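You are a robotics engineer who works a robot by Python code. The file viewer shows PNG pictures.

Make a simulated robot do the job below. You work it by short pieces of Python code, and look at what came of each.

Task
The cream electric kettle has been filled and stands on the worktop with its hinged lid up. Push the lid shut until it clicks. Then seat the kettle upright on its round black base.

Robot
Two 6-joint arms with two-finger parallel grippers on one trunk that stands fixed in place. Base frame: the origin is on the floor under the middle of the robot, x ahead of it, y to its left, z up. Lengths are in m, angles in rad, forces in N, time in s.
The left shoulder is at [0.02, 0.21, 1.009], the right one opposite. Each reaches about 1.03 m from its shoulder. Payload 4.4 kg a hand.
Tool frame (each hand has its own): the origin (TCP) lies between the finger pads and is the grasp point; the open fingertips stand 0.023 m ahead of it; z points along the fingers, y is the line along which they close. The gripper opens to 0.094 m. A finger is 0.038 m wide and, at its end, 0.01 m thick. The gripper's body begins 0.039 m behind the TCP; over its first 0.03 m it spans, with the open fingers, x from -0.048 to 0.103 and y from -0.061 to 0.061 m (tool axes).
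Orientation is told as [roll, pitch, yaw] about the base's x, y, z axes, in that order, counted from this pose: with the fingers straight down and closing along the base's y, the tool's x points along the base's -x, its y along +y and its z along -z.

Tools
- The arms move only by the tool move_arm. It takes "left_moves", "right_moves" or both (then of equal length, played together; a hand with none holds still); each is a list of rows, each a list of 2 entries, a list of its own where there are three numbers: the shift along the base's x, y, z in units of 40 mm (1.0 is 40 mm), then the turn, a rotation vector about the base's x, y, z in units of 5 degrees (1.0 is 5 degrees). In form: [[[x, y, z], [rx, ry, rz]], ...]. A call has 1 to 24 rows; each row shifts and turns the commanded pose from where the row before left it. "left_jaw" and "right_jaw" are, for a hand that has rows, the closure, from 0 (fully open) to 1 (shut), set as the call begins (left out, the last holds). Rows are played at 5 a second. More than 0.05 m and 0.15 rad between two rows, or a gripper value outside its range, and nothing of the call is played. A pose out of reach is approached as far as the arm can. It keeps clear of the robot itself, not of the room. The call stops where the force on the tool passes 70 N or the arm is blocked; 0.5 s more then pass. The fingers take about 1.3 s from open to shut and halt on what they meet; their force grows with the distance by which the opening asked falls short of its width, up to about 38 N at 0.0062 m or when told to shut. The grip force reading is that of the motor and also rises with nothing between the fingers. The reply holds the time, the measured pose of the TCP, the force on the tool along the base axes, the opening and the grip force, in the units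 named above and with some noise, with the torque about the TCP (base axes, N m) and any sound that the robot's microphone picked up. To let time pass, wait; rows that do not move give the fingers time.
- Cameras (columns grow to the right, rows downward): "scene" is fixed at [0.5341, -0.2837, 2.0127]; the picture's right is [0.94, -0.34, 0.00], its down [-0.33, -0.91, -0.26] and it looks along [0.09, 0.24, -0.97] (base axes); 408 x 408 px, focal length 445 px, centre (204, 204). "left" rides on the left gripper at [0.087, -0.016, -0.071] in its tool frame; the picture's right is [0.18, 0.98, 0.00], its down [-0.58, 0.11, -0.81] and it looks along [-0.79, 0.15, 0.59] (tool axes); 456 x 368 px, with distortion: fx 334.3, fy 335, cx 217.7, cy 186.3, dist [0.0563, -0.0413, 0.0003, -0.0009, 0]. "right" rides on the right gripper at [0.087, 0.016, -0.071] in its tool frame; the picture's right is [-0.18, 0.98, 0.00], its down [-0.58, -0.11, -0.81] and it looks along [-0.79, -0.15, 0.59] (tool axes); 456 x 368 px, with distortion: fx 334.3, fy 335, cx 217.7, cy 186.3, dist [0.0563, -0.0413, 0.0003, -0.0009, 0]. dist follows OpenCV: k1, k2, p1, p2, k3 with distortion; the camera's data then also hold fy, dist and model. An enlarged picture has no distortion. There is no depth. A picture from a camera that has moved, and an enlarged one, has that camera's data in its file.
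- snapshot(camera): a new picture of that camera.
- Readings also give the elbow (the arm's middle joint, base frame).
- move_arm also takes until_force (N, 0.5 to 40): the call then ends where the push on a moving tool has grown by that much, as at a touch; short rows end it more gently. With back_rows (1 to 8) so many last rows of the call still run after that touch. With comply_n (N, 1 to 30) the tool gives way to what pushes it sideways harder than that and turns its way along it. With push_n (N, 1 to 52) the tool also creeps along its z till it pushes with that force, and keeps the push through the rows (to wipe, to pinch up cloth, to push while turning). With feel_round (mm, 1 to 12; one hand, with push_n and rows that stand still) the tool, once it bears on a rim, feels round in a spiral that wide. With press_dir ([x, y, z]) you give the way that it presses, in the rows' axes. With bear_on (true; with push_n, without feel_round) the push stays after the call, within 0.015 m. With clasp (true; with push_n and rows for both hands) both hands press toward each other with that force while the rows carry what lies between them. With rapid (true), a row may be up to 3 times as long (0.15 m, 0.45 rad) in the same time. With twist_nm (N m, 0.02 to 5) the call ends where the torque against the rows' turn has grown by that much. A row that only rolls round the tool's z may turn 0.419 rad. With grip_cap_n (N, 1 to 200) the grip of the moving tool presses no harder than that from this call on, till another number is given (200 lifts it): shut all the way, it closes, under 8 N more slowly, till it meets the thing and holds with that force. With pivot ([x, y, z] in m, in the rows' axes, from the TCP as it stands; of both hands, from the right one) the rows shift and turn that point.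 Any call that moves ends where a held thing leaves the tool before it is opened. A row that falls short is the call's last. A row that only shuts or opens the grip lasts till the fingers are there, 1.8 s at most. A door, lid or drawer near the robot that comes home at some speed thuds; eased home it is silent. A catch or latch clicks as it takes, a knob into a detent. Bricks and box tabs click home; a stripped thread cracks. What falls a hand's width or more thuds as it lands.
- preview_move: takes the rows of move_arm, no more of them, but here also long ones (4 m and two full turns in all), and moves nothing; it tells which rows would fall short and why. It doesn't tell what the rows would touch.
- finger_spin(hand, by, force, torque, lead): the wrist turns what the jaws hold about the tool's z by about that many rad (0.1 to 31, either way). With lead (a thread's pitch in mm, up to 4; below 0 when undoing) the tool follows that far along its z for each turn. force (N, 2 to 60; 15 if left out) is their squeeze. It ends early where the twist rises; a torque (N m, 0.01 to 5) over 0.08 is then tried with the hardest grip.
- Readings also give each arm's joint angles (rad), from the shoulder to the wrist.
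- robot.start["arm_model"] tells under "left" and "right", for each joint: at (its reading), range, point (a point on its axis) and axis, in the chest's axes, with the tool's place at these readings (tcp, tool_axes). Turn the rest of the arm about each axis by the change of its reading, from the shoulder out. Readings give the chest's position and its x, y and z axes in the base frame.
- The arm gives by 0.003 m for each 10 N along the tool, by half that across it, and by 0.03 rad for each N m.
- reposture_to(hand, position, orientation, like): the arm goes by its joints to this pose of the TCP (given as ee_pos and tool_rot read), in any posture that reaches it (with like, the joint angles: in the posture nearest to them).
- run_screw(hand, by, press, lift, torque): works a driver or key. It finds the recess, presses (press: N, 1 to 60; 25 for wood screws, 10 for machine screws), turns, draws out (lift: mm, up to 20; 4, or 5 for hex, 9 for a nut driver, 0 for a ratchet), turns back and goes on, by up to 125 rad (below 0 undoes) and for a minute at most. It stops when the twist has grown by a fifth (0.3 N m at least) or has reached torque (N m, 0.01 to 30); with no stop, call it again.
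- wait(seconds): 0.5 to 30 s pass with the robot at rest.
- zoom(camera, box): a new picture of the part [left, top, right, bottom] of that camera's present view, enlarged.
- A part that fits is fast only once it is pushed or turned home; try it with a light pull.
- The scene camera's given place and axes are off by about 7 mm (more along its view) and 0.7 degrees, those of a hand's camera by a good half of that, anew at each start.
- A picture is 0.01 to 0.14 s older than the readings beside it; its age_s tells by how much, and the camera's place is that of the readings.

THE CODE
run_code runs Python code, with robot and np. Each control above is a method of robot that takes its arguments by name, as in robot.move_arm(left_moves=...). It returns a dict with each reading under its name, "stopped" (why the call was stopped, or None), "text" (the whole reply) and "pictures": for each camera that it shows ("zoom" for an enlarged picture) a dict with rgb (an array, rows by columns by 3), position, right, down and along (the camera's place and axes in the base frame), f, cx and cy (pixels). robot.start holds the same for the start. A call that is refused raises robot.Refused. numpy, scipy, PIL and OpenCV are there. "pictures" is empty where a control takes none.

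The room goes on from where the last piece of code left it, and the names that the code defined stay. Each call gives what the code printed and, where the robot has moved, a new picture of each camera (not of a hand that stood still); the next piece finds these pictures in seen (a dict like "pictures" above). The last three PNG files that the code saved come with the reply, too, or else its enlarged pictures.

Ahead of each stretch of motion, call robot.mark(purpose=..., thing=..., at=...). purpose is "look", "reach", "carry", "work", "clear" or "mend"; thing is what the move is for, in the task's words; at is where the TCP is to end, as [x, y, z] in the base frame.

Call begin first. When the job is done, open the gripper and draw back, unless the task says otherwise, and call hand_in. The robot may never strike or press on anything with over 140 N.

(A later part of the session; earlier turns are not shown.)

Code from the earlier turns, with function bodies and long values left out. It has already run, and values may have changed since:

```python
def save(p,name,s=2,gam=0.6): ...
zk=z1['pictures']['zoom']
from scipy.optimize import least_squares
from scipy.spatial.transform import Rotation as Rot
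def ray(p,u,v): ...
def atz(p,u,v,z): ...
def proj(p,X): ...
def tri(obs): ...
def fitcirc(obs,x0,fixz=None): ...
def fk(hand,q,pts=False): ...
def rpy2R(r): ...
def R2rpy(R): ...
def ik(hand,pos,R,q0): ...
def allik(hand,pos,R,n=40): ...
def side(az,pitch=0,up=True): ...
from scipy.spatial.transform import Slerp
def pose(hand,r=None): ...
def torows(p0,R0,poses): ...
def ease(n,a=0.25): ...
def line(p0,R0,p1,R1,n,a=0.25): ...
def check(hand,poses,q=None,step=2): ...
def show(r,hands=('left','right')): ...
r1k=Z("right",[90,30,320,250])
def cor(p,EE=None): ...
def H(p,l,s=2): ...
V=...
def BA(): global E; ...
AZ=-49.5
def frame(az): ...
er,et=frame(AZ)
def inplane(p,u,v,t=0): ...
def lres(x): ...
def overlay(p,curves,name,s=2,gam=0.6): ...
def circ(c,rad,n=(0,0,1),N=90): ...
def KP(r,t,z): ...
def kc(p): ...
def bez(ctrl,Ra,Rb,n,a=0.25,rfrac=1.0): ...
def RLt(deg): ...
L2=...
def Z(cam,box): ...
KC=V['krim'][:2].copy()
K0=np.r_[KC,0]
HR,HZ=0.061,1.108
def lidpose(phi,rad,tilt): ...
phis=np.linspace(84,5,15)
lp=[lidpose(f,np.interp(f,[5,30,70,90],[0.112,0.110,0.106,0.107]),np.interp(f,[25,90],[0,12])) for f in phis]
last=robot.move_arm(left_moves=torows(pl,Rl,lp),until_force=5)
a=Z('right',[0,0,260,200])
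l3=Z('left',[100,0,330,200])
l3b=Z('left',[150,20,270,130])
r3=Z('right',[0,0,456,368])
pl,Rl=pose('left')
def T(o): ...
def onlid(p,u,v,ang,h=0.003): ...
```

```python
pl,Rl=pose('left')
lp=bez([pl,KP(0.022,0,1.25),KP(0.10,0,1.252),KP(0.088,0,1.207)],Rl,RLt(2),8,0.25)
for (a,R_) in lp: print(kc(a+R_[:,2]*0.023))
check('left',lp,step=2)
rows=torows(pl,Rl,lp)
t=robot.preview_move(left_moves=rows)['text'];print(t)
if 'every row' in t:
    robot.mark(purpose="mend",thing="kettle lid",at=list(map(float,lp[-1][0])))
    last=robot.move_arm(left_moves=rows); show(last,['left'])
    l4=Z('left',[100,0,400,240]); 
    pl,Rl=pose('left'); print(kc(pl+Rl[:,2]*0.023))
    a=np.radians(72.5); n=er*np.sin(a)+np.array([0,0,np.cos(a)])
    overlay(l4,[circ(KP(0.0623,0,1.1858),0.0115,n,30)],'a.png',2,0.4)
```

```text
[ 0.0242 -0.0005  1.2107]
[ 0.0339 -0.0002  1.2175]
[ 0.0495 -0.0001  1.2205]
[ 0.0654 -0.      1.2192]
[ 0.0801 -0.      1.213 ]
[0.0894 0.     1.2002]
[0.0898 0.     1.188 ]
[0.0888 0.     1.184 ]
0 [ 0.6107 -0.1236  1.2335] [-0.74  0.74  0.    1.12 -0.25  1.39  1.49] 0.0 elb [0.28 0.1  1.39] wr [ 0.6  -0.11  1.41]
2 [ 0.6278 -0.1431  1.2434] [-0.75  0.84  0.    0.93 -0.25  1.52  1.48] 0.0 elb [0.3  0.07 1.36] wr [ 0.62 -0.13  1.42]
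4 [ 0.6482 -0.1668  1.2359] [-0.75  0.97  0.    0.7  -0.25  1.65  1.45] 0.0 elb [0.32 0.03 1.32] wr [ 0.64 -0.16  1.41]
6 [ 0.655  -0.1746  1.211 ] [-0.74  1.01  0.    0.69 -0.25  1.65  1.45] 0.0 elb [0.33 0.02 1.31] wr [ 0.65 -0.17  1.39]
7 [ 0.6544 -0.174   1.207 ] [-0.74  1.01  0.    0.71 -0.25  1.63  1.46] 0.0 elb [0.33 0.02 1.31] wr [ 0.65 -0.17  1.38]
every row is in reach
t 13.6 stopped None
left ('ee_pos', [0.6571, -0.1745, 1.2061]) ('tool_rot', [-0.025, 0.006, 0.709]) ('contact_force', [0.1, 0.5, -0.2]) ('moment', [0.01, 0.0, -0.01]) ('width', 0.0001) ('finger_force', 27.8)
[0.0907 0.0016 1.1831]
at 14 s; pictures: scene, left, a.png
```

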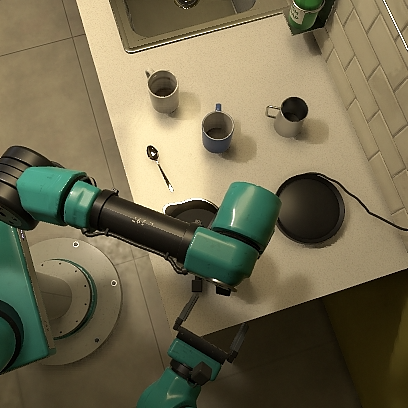

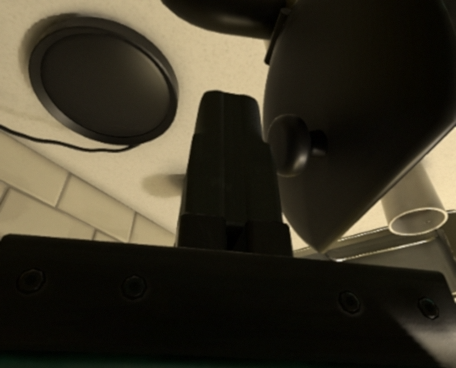

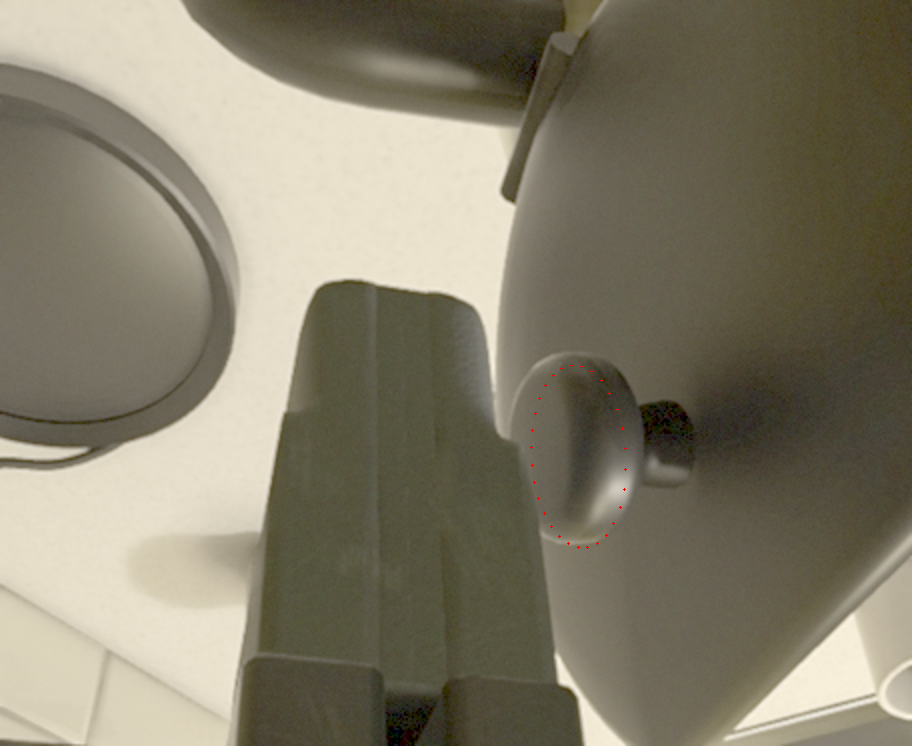

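```python
def knobpose(th,s=0.073,h=0.030):
    a=np.radians(th); n=np.array([np.sin(a),np.cos(a)]); w=np.array([-np.cos(a),np.sin(a)])
    c=np.array([HR,HZ])+s*w+(h+0.005)*n
    tip=c+np.array([np.interp(th,[0,25],[0.001,0.005]),-0.005])
    return KP(tip[0],0,tip[1]+0.023),RLt(0)
pl,Rl=pose('left')
lp=[knobpose(t) for t in np.linspace(73,-3,14)]
for a,_ in lp[::3]+lp[-1:]: print(kc(a)-[0,0,0.023])
robot.mark(purpose="work",thing="kettle lid",at=list(map(float,lp[-1][0])))
last=robot.move_arm(left_moves=torows(pl,Rl,lp),until_force=6); print(last['text']); print(kc(pose('left')[0])-[0,0,0.023])
a=Z('right',[0,0,260,200]);save(a,'a.png')
```

```text
[0.0781 0.     1.183 ]
[ 0.0534 -0.      1.183 ]
[0.0299 0.     1.1755]
[0.009  0.     1.1612]
[-0.0087  0.      1.1416]
[-0.0127 -0.      1.1341]
time_s: 19.2
left_ee_pos: [0.5892, -0.0987, 1.1594]
left_tool_rot: [0.005, -0.004, 0.701]
left_contact_force: [0.9, -0.3, 1.5]
left_moment: [-0.02, 0.01, 0.01]
left_width: 0.0001
left_finger_force: 27.6
left_joint angles: [-0.714, 0.721, 0.0, 1.344, -0.274, 1.325, 1.515]
left_elbow: [0.2725, 0.1144, 1.3882]
right_ee_pos: [0.5646, -0.2973, 1.1701]
right_tool_rot: [0.913, 1.567, -1.527]
right_contact_force: [0.2, -0.1, 0.4]
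right_moment: [-0.01, 0.01, 0.02]
right_width: 0.0941
right_finger_force: 0.0
right_joint angles: [0.337, 0.209, 0.0, 1.941, 1.688, 0.979, 0.745]
right_elbow: [0.1505, -0.4088, 1.4139]
left joints allow a turn about the tool's z of: [4.538, -1.396]
chest position: [0.0012, 0.001, 1.0088]
chest axes: [[1.0, 0.0001, 0.0], [-0.0001, 1.0, 0.0], [0.0, 0.0, 1.0]]
heard: click
stopped in row 14 (left hand): the force on the tool changed by as much as was asked; the commanded pose now lies on the row's line, as far along as the tool got
[-0.0116 -0.0007  1.1364]
at 19 s; pictures: scene, left, a.png
```

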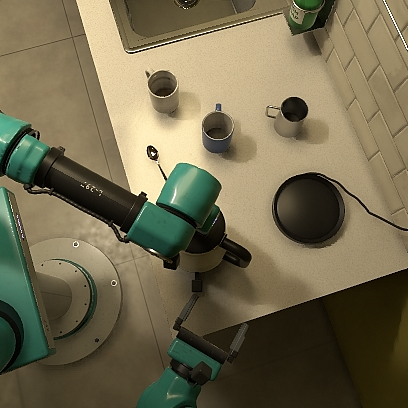

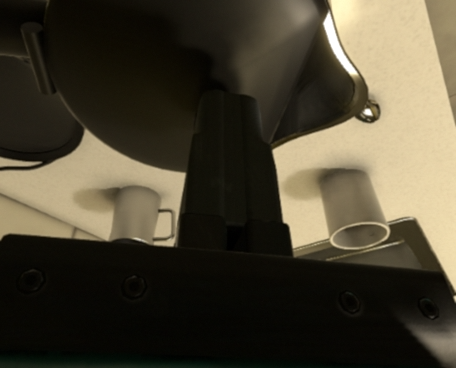

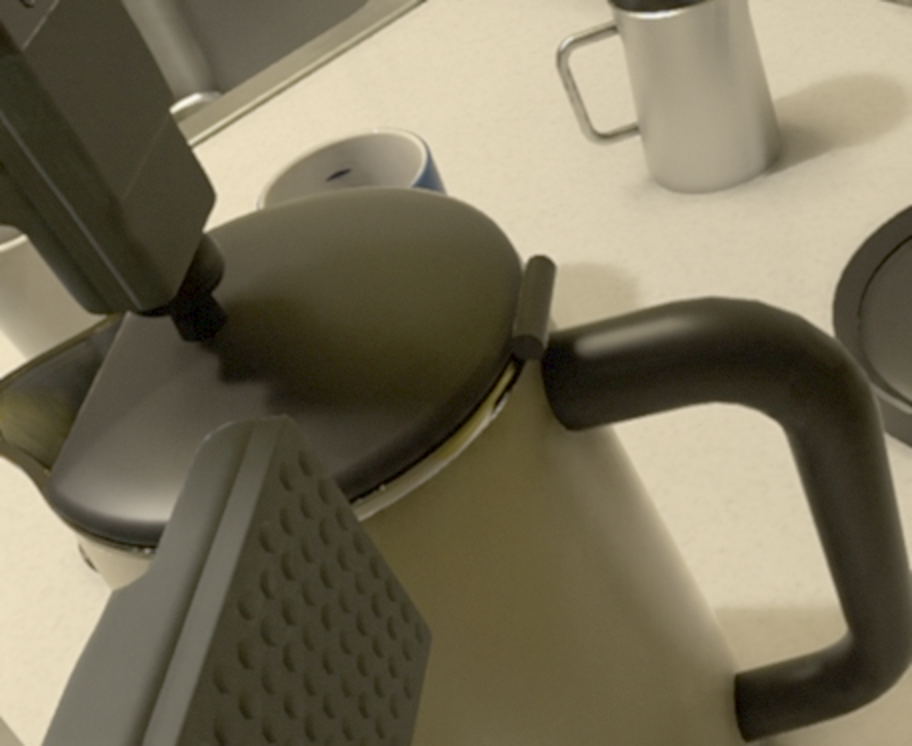

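```python
pl,Rl=pose('left'); pr,Rr=pose('right')
LP=np.array([0.50,0.10,1.29])
lp=bez([pl,pl+[0,0,0.11],LP+[0.03,-0.07,0],LP],Rl,Rl,18,0.25)
sl=Slerp([0,1],Rot.from_matrix([Rl,rpy2R([0,0,np.radians(-45)])])); ss=np.r_[0,0,ease(16,0.2)]
lp=[(p,sl(min(1,s)).as_matrix()) for (p,_),s in zip(lp,ss)]
RG=side(AZ+90); PG=KP(0.1222,0.001,1.040)
rp=bez([pr,KP(0.1222,-0.125,1.04),KP(0.1222,-0.11,1.036),PG],Rr,RG,18,0.3)
for (a,_),(b,_) in list(zip(lp,rp))[1::2]: print(kc(a),kc(b))
check('left',lp,step=9);check('right',rp,step=6)
lrows=torows(pl,Rl,lp); rrows=torows(pr,Rr,rp)
t=robot.preview_move(left_moves=lrows,right_moves=rrows)['text'];print(t)
if 'every row' in t:
    robot.mark(purpose="reach",thing="kettle handle",at=list(map(float,PG)))
    last=robot.move_arm(left_moves=lrows,right_moves=rrows,left_jaw=0.0,right_jaw=0.51); show(last); print([l for l in last['text'].split('\n') if 'heard' in l])
    print(kc(pose('right')[0]),pose('right')[1])
    s5=Z('scene',[150,180,270,300]);save(s5,'a.png'); r5=Z('right',[0,0,456,368]);save(r5,'b.png'); l5=Z('left',[0,0,456,368])
    overlay(l5,[circ(V['krim'][:3],V['krim'][3]),circ(K0+[0,0,0.913],0.078),circ(V['brim'][:3],V['brim'][3])],'c.png')
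```

```text
[-0.012  -0.0006  1.1687] [ 0.1234 -0.1471  1.1633]
[-0.0174  0.0009  1.1958] [ 0.1232 -0.1432  1.143 ]
[-0.0382  0.0069  1.2311] [ 0.1229 -0.1355  1.1097]
[-0.07    0.016   1.2564] [ 0.1225 -0.1224  1.0748]
[-0.1067  0.0266  1.2729] [ 0.1223 -0.0969  1.0485]
[-0.1456  0.0379  1.283 ] [ 0.1222 -0.0608  1.0399]
[-0.1852  0.0497  1.2885] [ 0.1222 -0.0266  1.0392]
[-0.2118  0.0578  1.2899] [ 0.1222 -0.0059  1.0398]
[-0.2206  0.0605  1.29  ] [0.1222 0.001  1.04  ]
0 [ 0.5892 -0.0987  1.1617] [-0.72  0.72  0.    1.34 -0.27  1.33  1.52] 0.0 elb [0.28 0.11 1.39] wr [ 0.59 -0.1   1.34]
9 [ 0.5482 -0.0087  1.2729] [-0.7   0.5   0.    1.36 -0.27  1.51  0.71] 0.0 elb [0.22 0.19 1.43] wr [ 0.55 -0.01  1.45]
17 [0.5  0.1  1.29] [-0.62  0.28  0.    1.58 -0.28  1.5  -0.11] 0.0 elb [0.16 0.27 1.45] wr [0.5  0.1  1.47]
0 [ 0.5648 -0.2971  1.1684] [0.34 0.21 0.   1.95 1.69 0.98 0.74] 0.0 elb [ 0.15 -0.41  1.41] wr [ 0.43 -0.41  1.17]
6 [ 0.5782 -0.2848  1.0919] [0.38 0.36 0.   1.99 1.78 1.04 0.52] 0.0 elb [ 0.21 -0.42  1.38] wr [ 0.44 -0.4   1.09]
12 [ 0.6446 -0.2274  1.0391] [0.28 0.56 0.   1.88 1.92 1.01 0.4 ] 0.0 elb [ 0.29 -0.41  1.33] wr [ 0.51 -0.34  1.04]
17 [ 0.6774 -0.1994  1.04  ] [0.22 0.61 0.   1.81 1.96 0.96 0.41] 0.0 elb [ 0.32 -0.39  1.32] wr [ 0.54 -0.31  1.04]
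every row is in reach
t 23.2 stopped None
left ('ee_pos', [0.4995, 0.0995, 1.2902]) ('tool_rot', [0.002, -0.003, -0.786]) ('contact_force', [-0.1, 0.3, 0.0]) ('moment', [0.03, 0.0, 0.01]) ('width', 0.0936) ('finger_force', 0.0)
right ('ee_pos', [0.677, -0.1985, 1.0413]) ('tool_rot', [0.943, 1.566, -1.496]) ('contact_force', [0.3, 1.2, -0.4]) ('moment', [0.04, 0.03, -0.02]) ('width', 0.0461) ('finger_force', 0.0)
[]
[0.1213 0.0013 1.0413] [[-0.0004  0.6462  0.7632]
 [ 0.0048 -0.7632  0.6462]
 [ 1.      0.0039 -0.0028]]
at 23 s; pictures: scene, right, left, a.png, b.png, c.png
```

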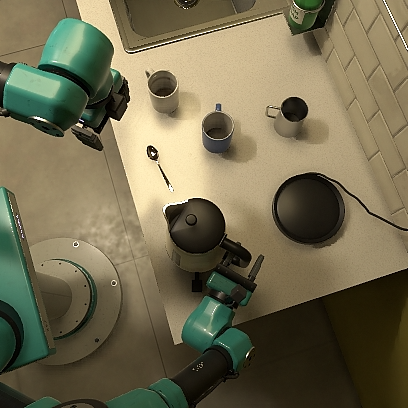

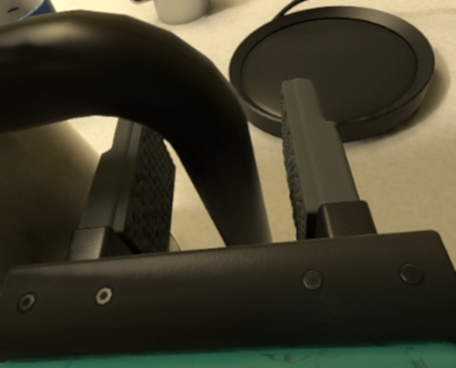

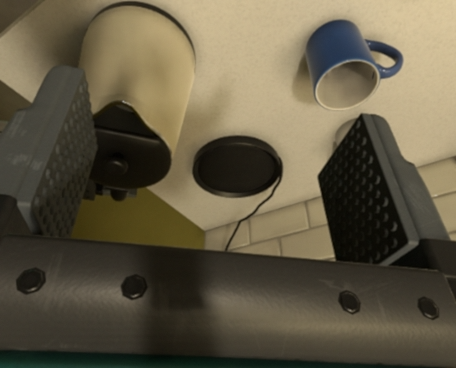

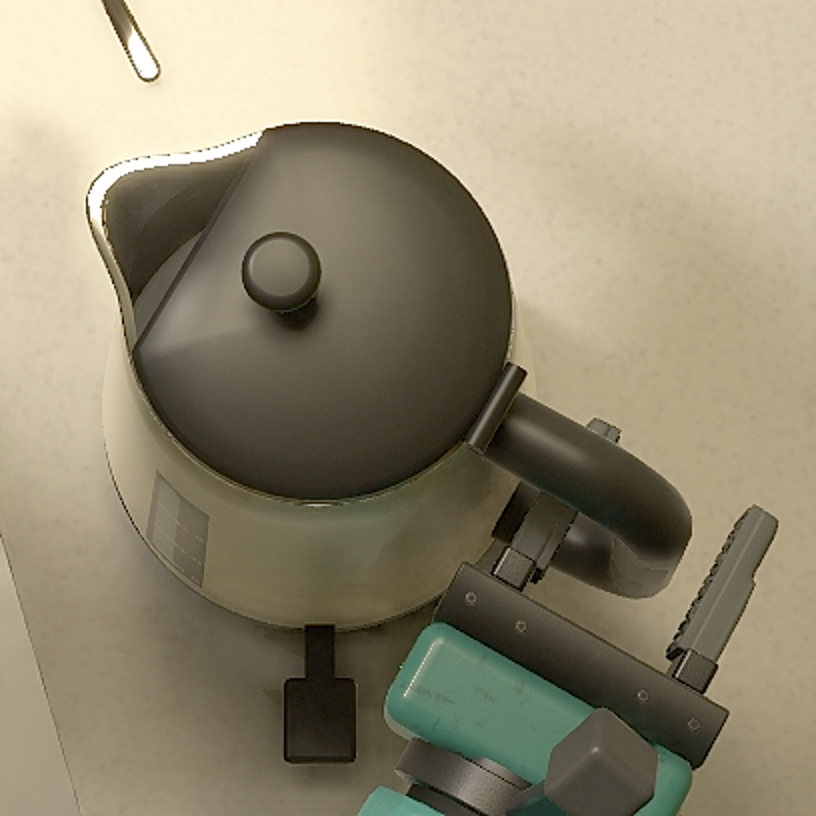

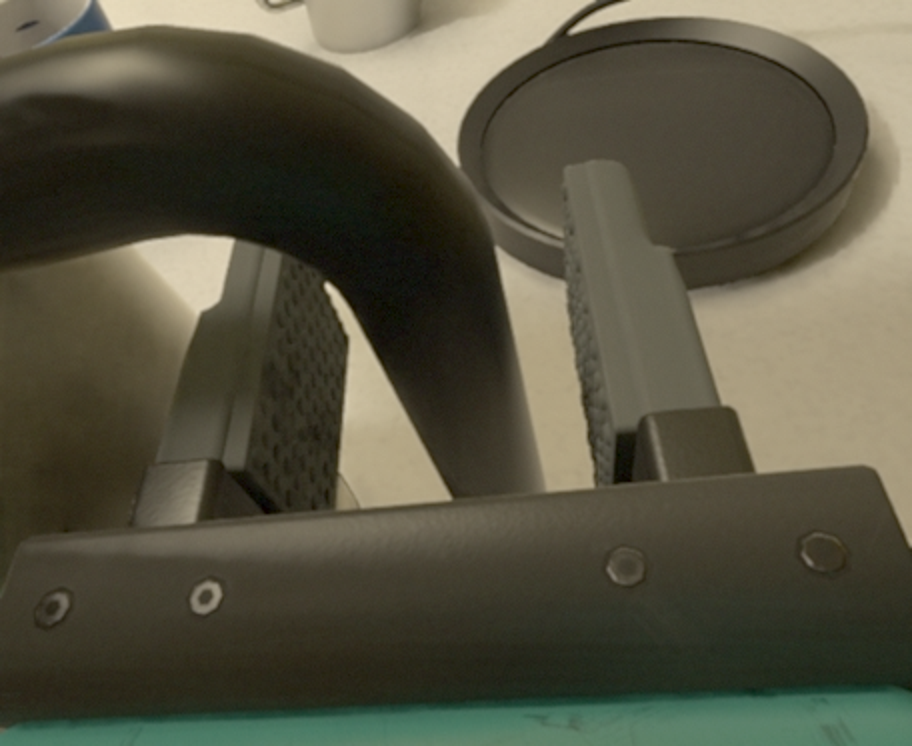

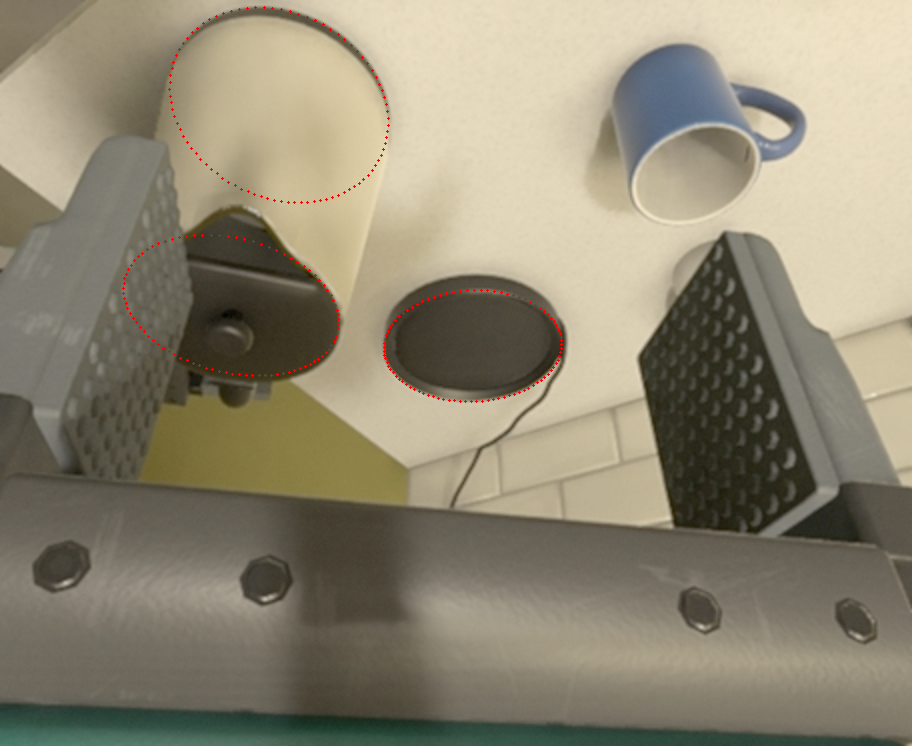

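```python
def heard(r): print([l for l in r['text'].split('\n') if 'heard' in l])
l5k=Z('left',[50,0,250,200])
BC=(V['bfloor'][:2]+V['brim'][:2])/2
robot.mark(purpose="carry",thing="kettle",at=[float(PG[0]+BC[0]-KC[0]),float(PG[1]+BC[1]-KC[1]),1.055])
last=robot.move_arm(right_moves=[[[0,0,0],[0,0,0]]],right_jaw=1.0); show(last,['right']); heard(last)
Pgrip=pose('right'); print(kc(Pgrip[0]),Pgrip[1])
r6=Z('right',[0,0,456,368]); s6=Z('scene',[150,180,270,300])
if 0.015<last['right_width']<0.03:
    last=robot.move_arm(right_moves=[[[0,0,d/40],[0,0,0]] for d in (2,4,5,6,6,6,4,2)]); show(last,['right']); heard(last)
    print(kc(pose('right')[0]),pose('right')[1])
    s7=Z('scene',[150,180,270,300]);save(s7,'a.png'); r7=Z('right',[0,0,456,368]);save(r7,'b.png'); l7=Z('left',[50,0,290,240]);save(l7,'c.png')
```

```text
t 24.1 stopped None
right ('ee_pos', [0.6775, -0.1987, 1.0412]) ('tool_rot', [1.639, 1.543, -0.795]) ('contact_force', [0.5, -1.7, -0.3]) ('moment', [-0.67, -0.61, 0.04]) ('width', 0.0237) ('finger_force', 37.6)
[]
[0.1218 0.0015 1.0412] [[-0.0195  0.6497  0.7599]
 [ 0.0198 -0.7597  0.65  ]
 [ 0.9996  0.0277  0.0019]]
t 26.1 stopped None
right ('ee_pos', [0.6773, -0.1994, 1.0735]) ('tool_rot', [2.297, 1.569, -0.135]) ('contact_force', [0.6, -0.1, -13.2]) ('moment', [-1.09, -0.97, -0.01]) ('width', 0.0238) ('finger_force', 38.1)
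[]
[0.1222 0.0009 1.0735] [[-0.0018  0.6515  0.7586]
 [ 0.0002 -0.7586  0.6515]
 [ 1.      0.0013  0.0012]]
at 26 s; pictures: scene, right, a.png, b.png, c.png
```

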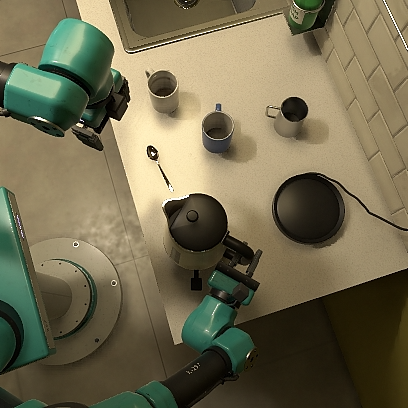

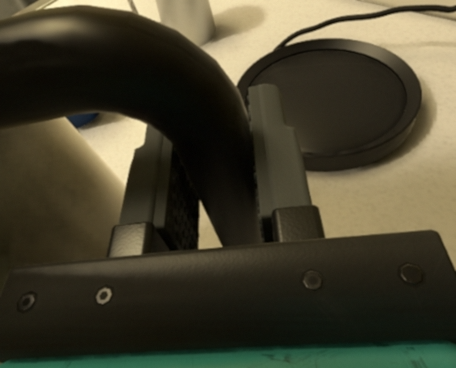

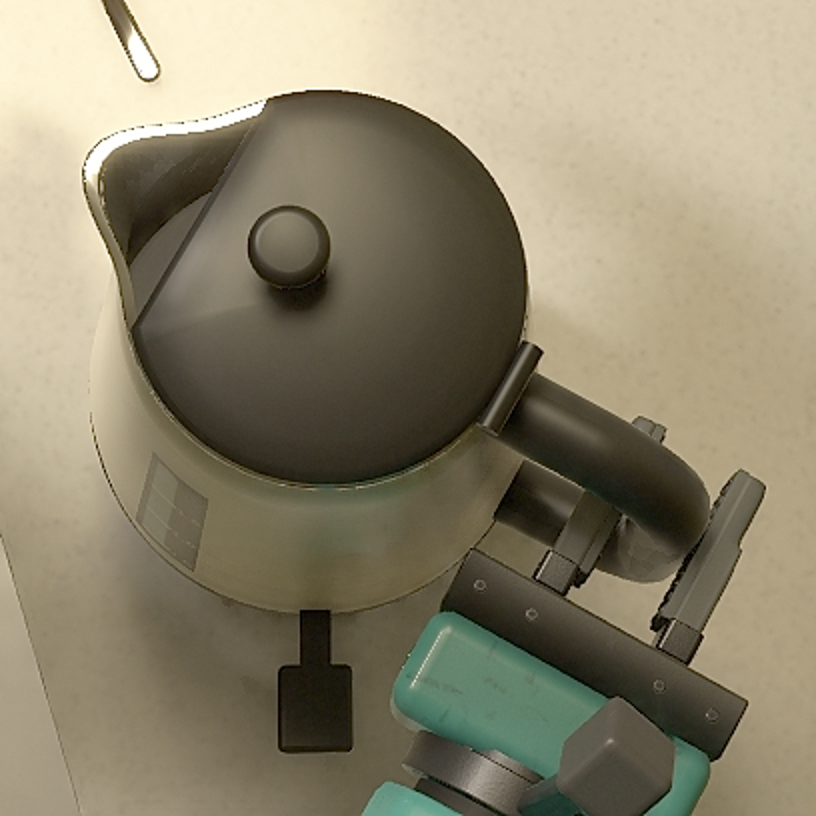

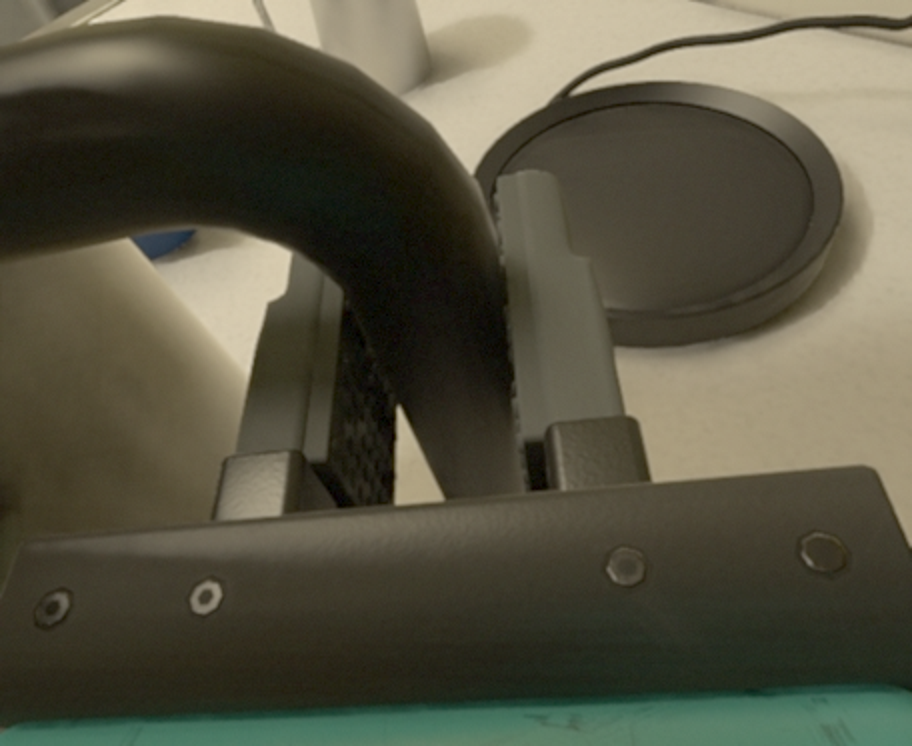

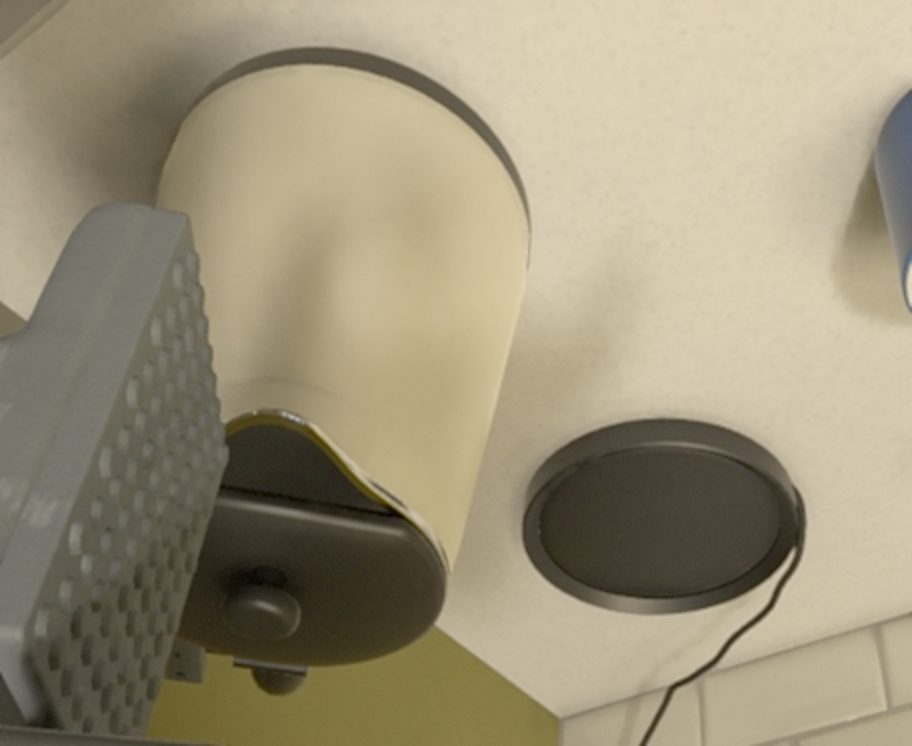

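```python
kn,e=tri([(cor(s5),281/2,270/2),(cor(l5),231/2,334/2)]);print(kc(kn),e)
def A5(u,v,z): return atz(cor(s5),u/2,v/2,z)
def onwall(u,v):
    zs=np.linspace(1.1,0.9,801)
    for z in zs:
        X=A5(u,v,z)
        if np.linalg.norm(X[:2]-KC)<=np.interp(z,[0.91,0.97,1.02,1.07,1.105],[0.078,0.0765,0.0715,0.066,0.060]): return X
    return X
M={'knob':kn,'h1':A5(517,369,1.109),'h2':A5(474,448,1.109),'p1':A5(284,762,0.93),'p2':A5(356,761,0.93),'p3':A5(285,680,0.93),'p4':A5(356,679,0.93),'g1':onwall(158,470),'g2':onwall(210,515),'g3':onwall(202,588),'g4':onwall(148,541),'spl':atz(cor(l5),243/2,208/2,1.105)}
for k in M: print(k,kc(M[k]))
BOT=circ(K0+[0,0,0.912],0.0775,N=2000)
def fitpose(obs,edges,x0):
    C0=K0+[0,0,0.911]
    def tf(x,X): return Rot.from_rotvec(x[3:]).apply(X-C0)+C0+x[:3]
    def res(x):
        o=[]
        for k,p,u,v in obs: o+=list(proj(cor(p),tf(x,M[k]))[0]-[u/2,v/2])
        for C,p,u,v in edges: o.append(np.min(np.linalg.norm(proj(cor(p),tf(x,C))-[u/2,v/2],axis=1)))
        return o
    r=least_squares(res,x0,x_scale=[.01]*3+[.1]*3); print('res',np.round(r.fun,1))
    x=r.x; print('bottom centre',C0+x[:3],'rot deg (er,et,z)',np.degrees([x[3:]@er,x[3:]@et,x[5]])); return x
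x7=fitpose([('knob',s7,289,245),('h1',s7,534,347),('h2',s7,488,430),('p1',s7,278,750),('p2',s7,352,750),('p3',s7,279,666),('p4',s7,352,665),('g1',s7,151,453),('g2',s7,208,497),('g3',s7,195,570),('g4',s7,138,524),('knob',l7,263,611),('spl',l7,273,413)],
 [(BOT,l7,310,46),(BOT,l7,430,78),(BOT,l7,230,69),(BOT,l7,500,145)],[0,0,.035,0,0,0])
```

```text
[-0.0139  0.0017  1.1298] [0.0006, 0.0006]
knob [-0.0139  0.0017  1.1298]
h1 [0.0608 0.0138 1.109 ]
h2 [ 0.0612 -0.0138  1.109 ]
p1 [ 0.0506 -0.1144  0.93  ]
p2 [ 0.0724 -0.1017  0.93  ]
p3 [ 0.0367 -0.0896  0.93  ]
p4 [ 0.0583 -0.0769  0.93  ]
g1 [-0.0231 -0.0621  1.0675]
g2 [-0.0018 -0.0662  1.0673]
g3 [-0.004  -0.0771  0.9423]
g4 [-0.0301 -0.0713  0.932 ]
spl [-0.0791  0.0016  1.105 ]
res [-0.5 -0.6 -1.3 -0.  -0.2 -0.2  0.3  0.3  0.5 -0.5 -0.1 -0.1  0.1 -0.4
  1.9  0.   0.7  1.3 -1.1  0.7 -1.2 -0.6 -1.3 -1.2  1.5  0.9  0.5  0.8
  0.4  0.1]
bottom centre [ 0.5951 -0.1042  0.9501] rot deg (er,et,z) [0.1058 1.6315 0.5554]
at 26 s; pictures: none, as the robot has not moved
```

```python
pr,Rr=pose('right')
bc7=np.array([0.5952,-0.1045,0.947])
off_tool=Rr.T@(bc7-pr)
dR=Rot.from_euler('z',-12,degrees=True).as_matrix()@Rot.from_rotvec(-et*np.radians(1.55)).as_matrix()
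RP=dR@Rr
PP=np.r_[BC,0.947]-RP@off_tool; print(PP,off_tool)
rp=bez([pr,pr+[0.04,0,0.03],PP+[-0.04,0,0.035],PP],Rr,RP,24,0.35)
check('right',rp,step=4)
rows=torows(pr,Rr,rp)
t=robot.preview_move(right_moves=rows)['text'];print(t)
if 'every row' in t:
    robot.mark(purpose="carry",thing="kettle",at=[float(PP[0]),float(PP[1]),1.055])
    last=robot.move_arm(right_moves=rows); show(last,['right']); heard(last)
    pr,Rr=pose('right'); print('bottom',pr+Rr@off_tool,BC)
    s8=Z('scene',[255,130,395,270]);save(s8,'a.png'); r8=Z('right',[0,0,456,368]);save(r8,'b.png'); l8=Z('left',[165,125,315,270]);save(l8,'c.png')
```

```text
[ 0.9482 -0.2314  1.0768] [-0.1263 -0.1257 -0.0006]
0 [ 0.6782 -0.1994  1.0741] [0.19 0.56 0.   1.79 1.93 0.92 0.48] 0.0 elb [ 0.3  -0.39  1.34] wr [ 0.54 -0.31  1.07]
4 [ 0.7014 -0.201   1.0846] [0.18 0.57 0.   1.72 1.93 0.88 0.52] 0.0 elb [ 0.3  -0.38  1.34] wr [ 0.56 -0.31  1.08]
8 [ 0.7595 -0.2081  1.0959] [0.15 0.64 0.   1.54 1.9  0.8  0.62] 0.0 elb [ 0.33 -0.37  1.32] wr [ 0.62 -0.31  1.1 ]
12 [ 0.8306 -0.2179  1.0997] [0.13 0.75 0.   1.29 1.84 0.71 0.76] 0.0 elb [ 0.37 -0.36  1.29] wr [ 0.68 -0.32  1.1 ]
16 [ 0.8996 -0.227   1.0945] [0.12 0.89 0.   1.01 1.72 0.62 0.93] 0.0 elb [ 0.41 -0.34  1.24] wr [ 0.75 -0.32  1.09]
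20 [ 0.9402 -0.2311  1.0822] [0.1  1.   0.   0.81 1.62 0.58 1.06] 0.0 elb [ 0.43 -0.32  1.2 ] wr [ 0.79 -0.32  1.08]
23 [ 0.9482 -0.2314  1.0768] [0.1  1.02 0.   0.77 1.6  0.57 1.09] 0.0 elb [ 0.44 -0.32  1.19] wr [ 0.79 -0.32  1.08]
every row is in reach
t 31.3 stopped None
right ('ee_pos', [0.9492, -0.2318, 1.0782]) ('tool_rot', [1.461, 1.545, -1.181]) ('contact_force', [-0.8, 0.0, -13.7]) ('moment', [-1.29, -0.67, 0.01]) ('width', 0.0238) ('finger_force', 38.2)
[]
bottom [ 0.8897 -0.1248  0.9487] [ 0.8892 -0.1245]
at 31 s; pictures: scene, right, a.png, b.png, c.png
```

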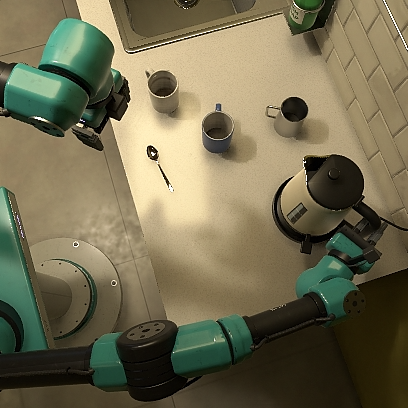

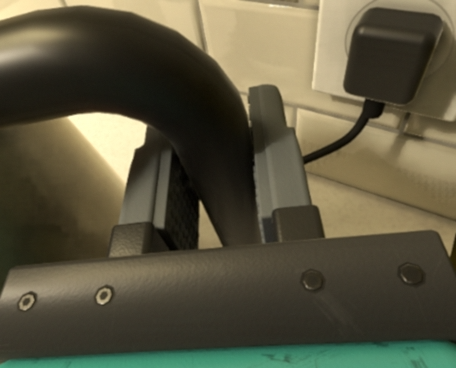

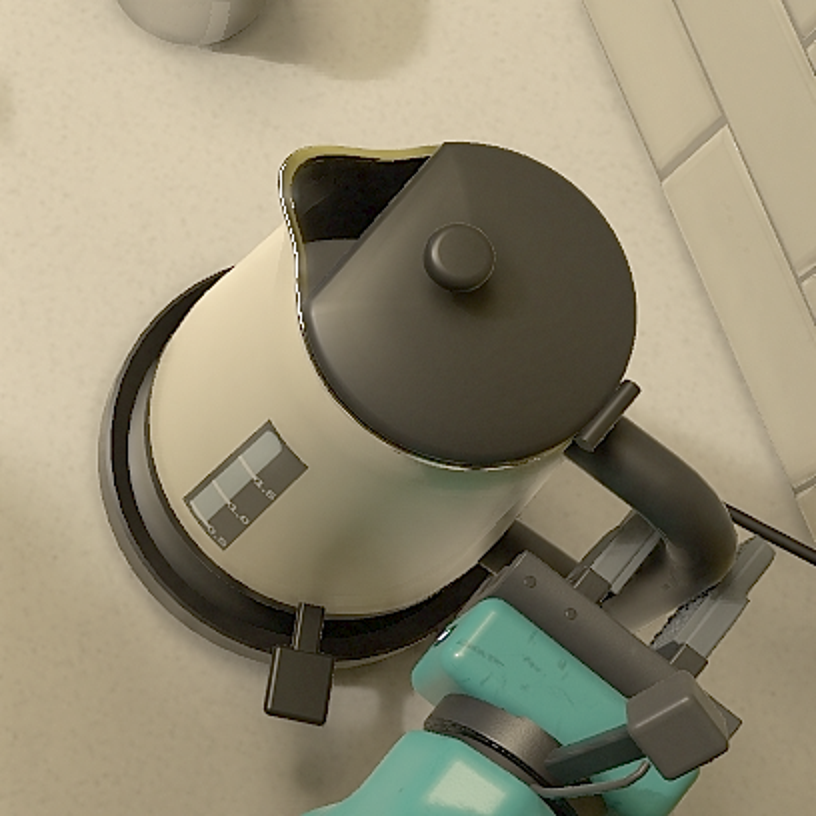

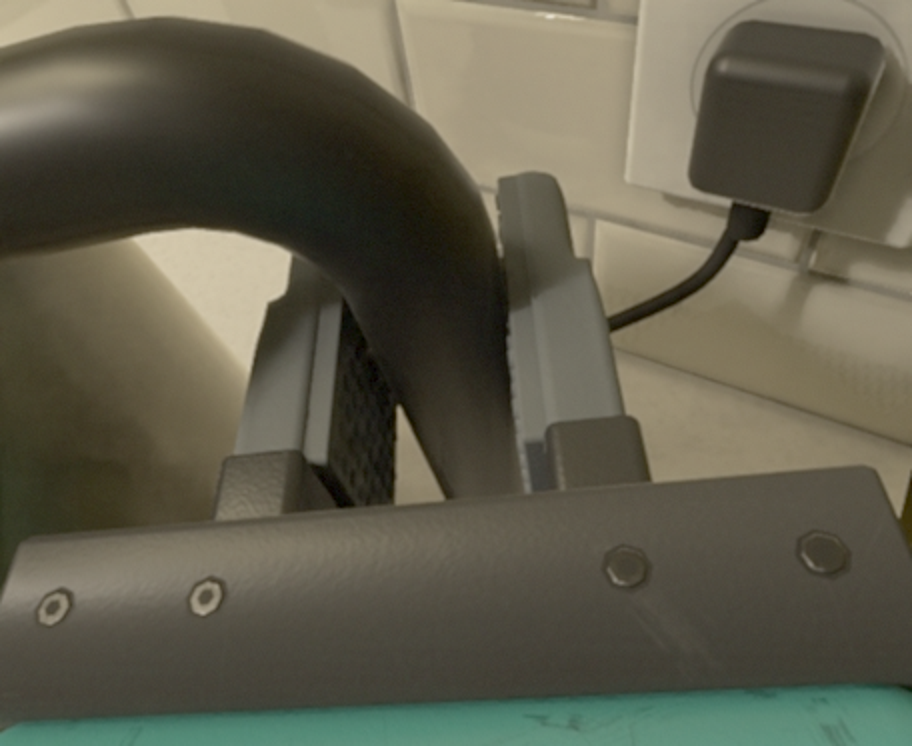

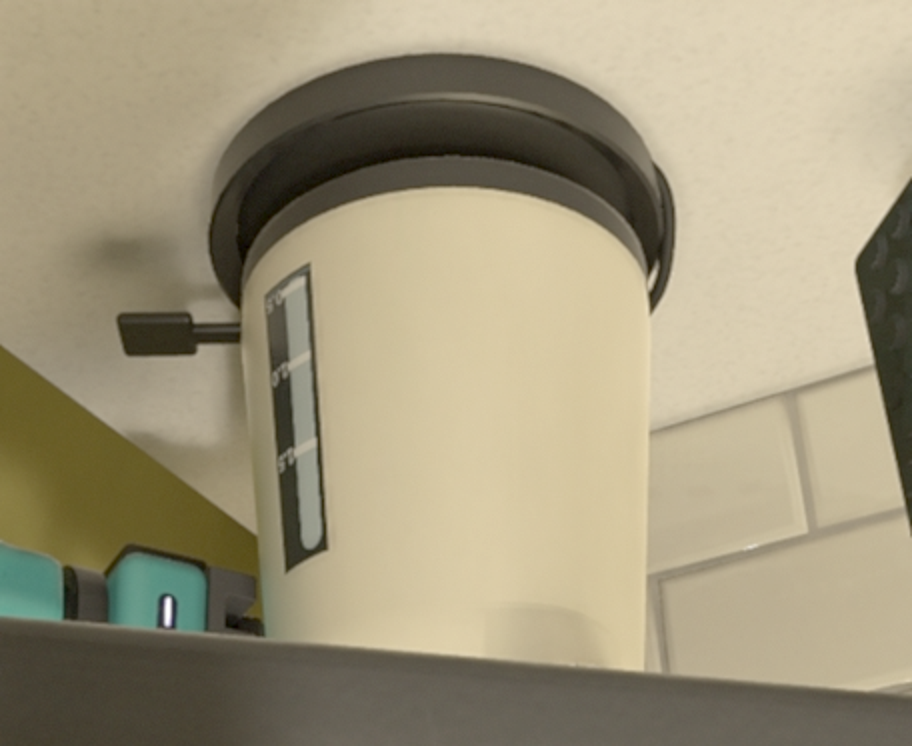

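```python
def Hc(p,l): q=cor(p); return [(q,u/2,v/2) for u,v in l]
print('foot',fitcirc(Hc(l8,[(450,155),(350,174),(280,213),(550,173),(620,217)])+Hc(s8,[(145,430),(160,508),(205,570),(265,606),(350,619),(420,603)]),[.889,-.124,.948,.078]))
print('base foot',fitcirc(Hc(l8,[(445,53),(320,79),(240,135),(560,76),(635,135)])+Hc(s8,[(98,455),(125,555),(200,633),(345,667)]),[.889,-.124,.91,.089]))
b=pr+Rr@off_tool
cs=[circ(b,0.0775),circ(b+[0,0,0.194],0.0587),circ(V['brim'][:3],V['brim'][3])]
overlay(s8,cs,'a.png');overlay(l8,cs,'b.png')
```

```text
foot (array([ 0.8908, -0.1231,  0.9504,  0.0782]), array([ 0.0008, -0.0006, -0.0006, -0.0001, -0.    , -0.0006,  0.0005,
        0.0009,  0.0001, -0.0006,  0.0003]))
base foot (array([ 0.8887, -0.1247,  0.9117,  0.0893]), array([ 0.0008, -0.0006, -0.0006,  0.0003, -0.0007,  0.0006, -0.    ,
       -0.0003,  0.0007]))
at 31 s; pictures: a.png, b.png
```

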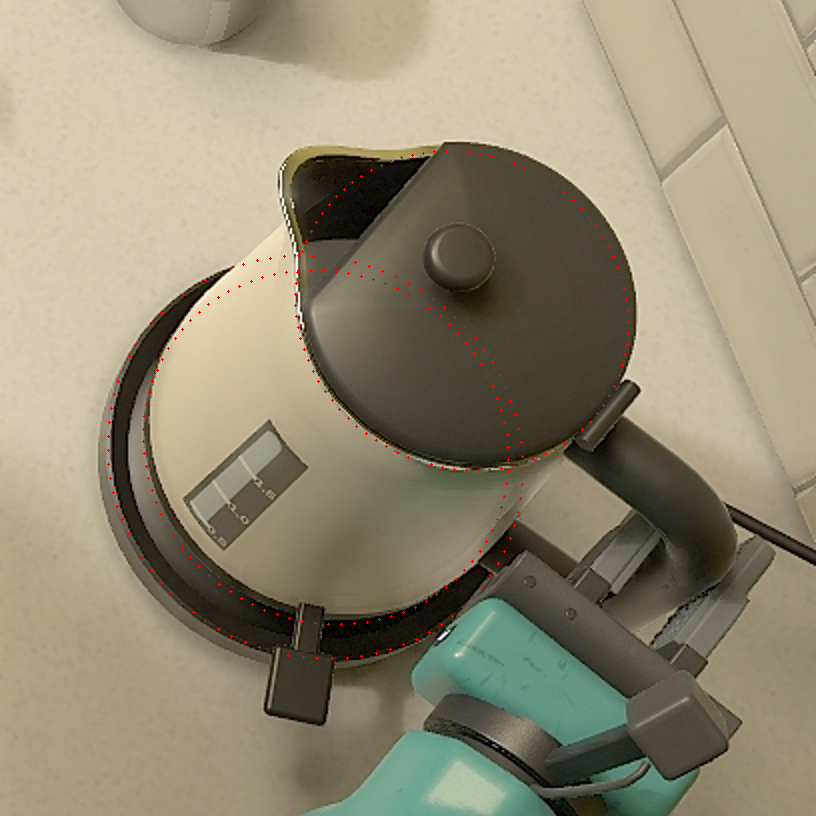

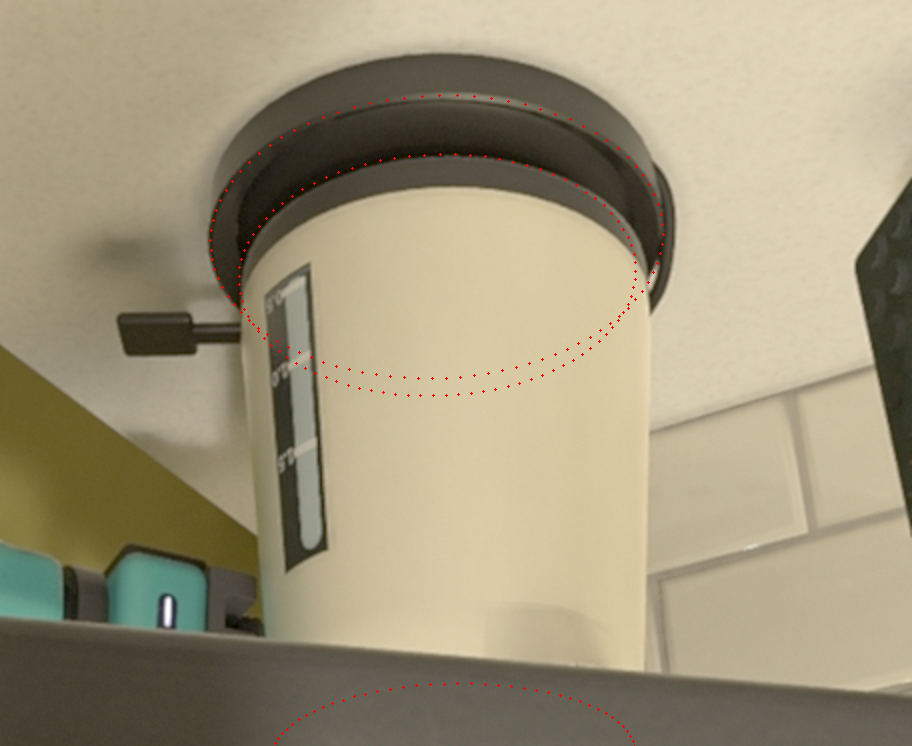

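```python
er2,et2=frame(AZ-12)
def row(d,rv=(0,0,0)): return [[float(x)/40 for x in d],[float(x)/5 for x in rv]]
rows=[row([-0.8,-0.5,-4]),row([-0.7,-0.5,-5]),row([0,0,-5]),row([0,0,-4]),row([0,0,-3]),row([0,0,-2])]+[row([0,0,-1],-et2*0.3)]*4+[row([0,0,-1])]*4
robot.mark(purpose="carry",thing="kettle",at=[0.9477,-0.2328,1.054])
last=robot.move_arm(right_moves=rows,until_force=12); show(last,['right']); heard(last)
pr,Rr=pose('right'); print('bottom',pr+Rr@off_tool,BC)
s9=Z('scene',[255,130,395,270]); l9=Z('left',[165,125,315,270])
b=np.r_[BC,0.925]; cs=[circ(b,0.078),circ(b+[0,0,0.194],0.0587),circ(V['brim'][:3],V['brim'][3])]
overlay(s9,cs,'a.png');overlay(l9,cs,'b.png')
```

```text
t 33.8 stopped stopped in row 10 (right hand): the force on the tool changed by as much as was asked; the commanded pose now lies on the row's line, as far along as the tool got
right ('ee_pos', [0.9477, -0.2323, 1.0563]) ('tool_rot', [1.623, 1.544, -1.024]) ('contact_force', [0.7, -0.4, -8.0]) ('moment', [-1.07, -0.49, 0.02]) ('width', 0.0235) ('finger_force', 38.2)
[]
bottom [ 0.8893 -0.1249  0.9267] [ 0.8892 -0.1245]
at 34 s; pictures: scene, right, a.png, b.png
```

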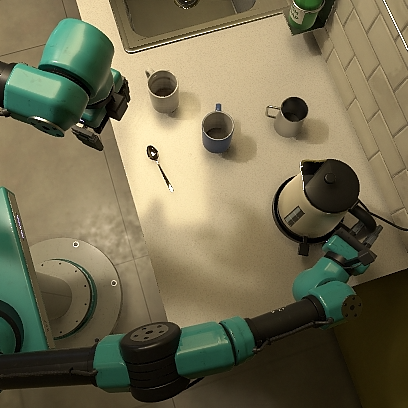

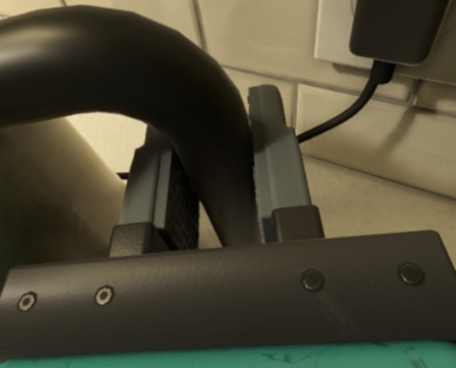

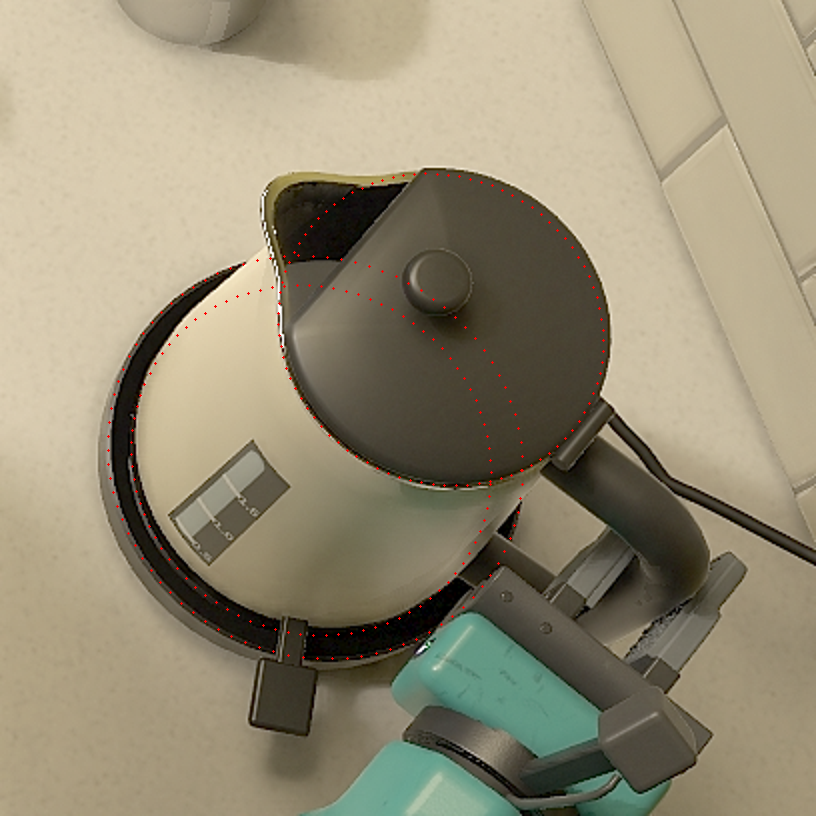

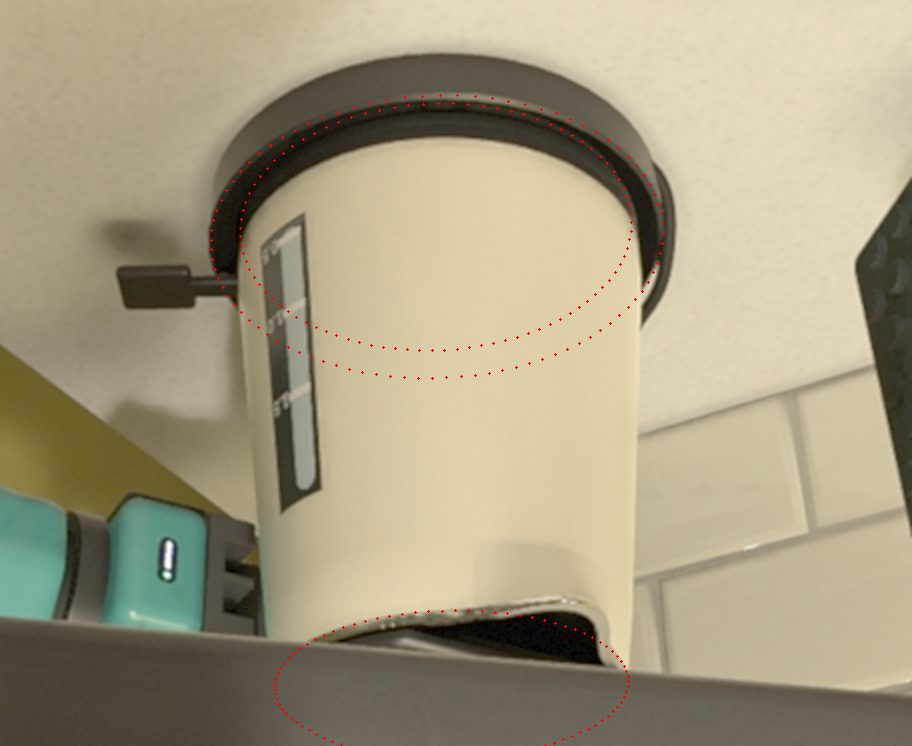

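```python
last=robot.move_arm(right_moves=[row([0,0,-0.8],-et2*0.2)]*2); show(last,['right']); heard(last)
robot.mark(purpose="clear",thing="kettle handle",at=[0.80,-0.313,1.13])
last=robot.move_arm(right_moves=[row([0,0,0])],right_jaw=0.51); show(last,['right']); heard(last)
s10=Z('scene',[255,130,395,270]); l10=Z('left',[165,125,315,270])
overlay(s10,cs,'a.png');overlay(l10,[],'b.png',2,0.45)
```

```text
t 34.4 stopped None
right ('ee_pos', [0.9483, -0.2314, 1.0557]) ('tool_rot', [1.602, 1.539, -1.043]) ('contact_force', [-0.3, 0.7, -7.4]) ('moment', [-0.92, -0.45, 0.02]) ('width', 0.0236) ('finger_force', 38.1)
[]
t 35.9 stopped None
right ('ee_pos', [0.9481, -0.2327, 1.0568]) ('tool_rot', [1.508, 1.54, -1.131]) ('contact_force', [-0.3, 0.8, -0.7]) ('moment', [0.0, -0.04, 0.02]) ('width', 0.0463) ('finger_force', 0.0)
[]
at 36 s; pictures: scene, right, a.png, b.png
```

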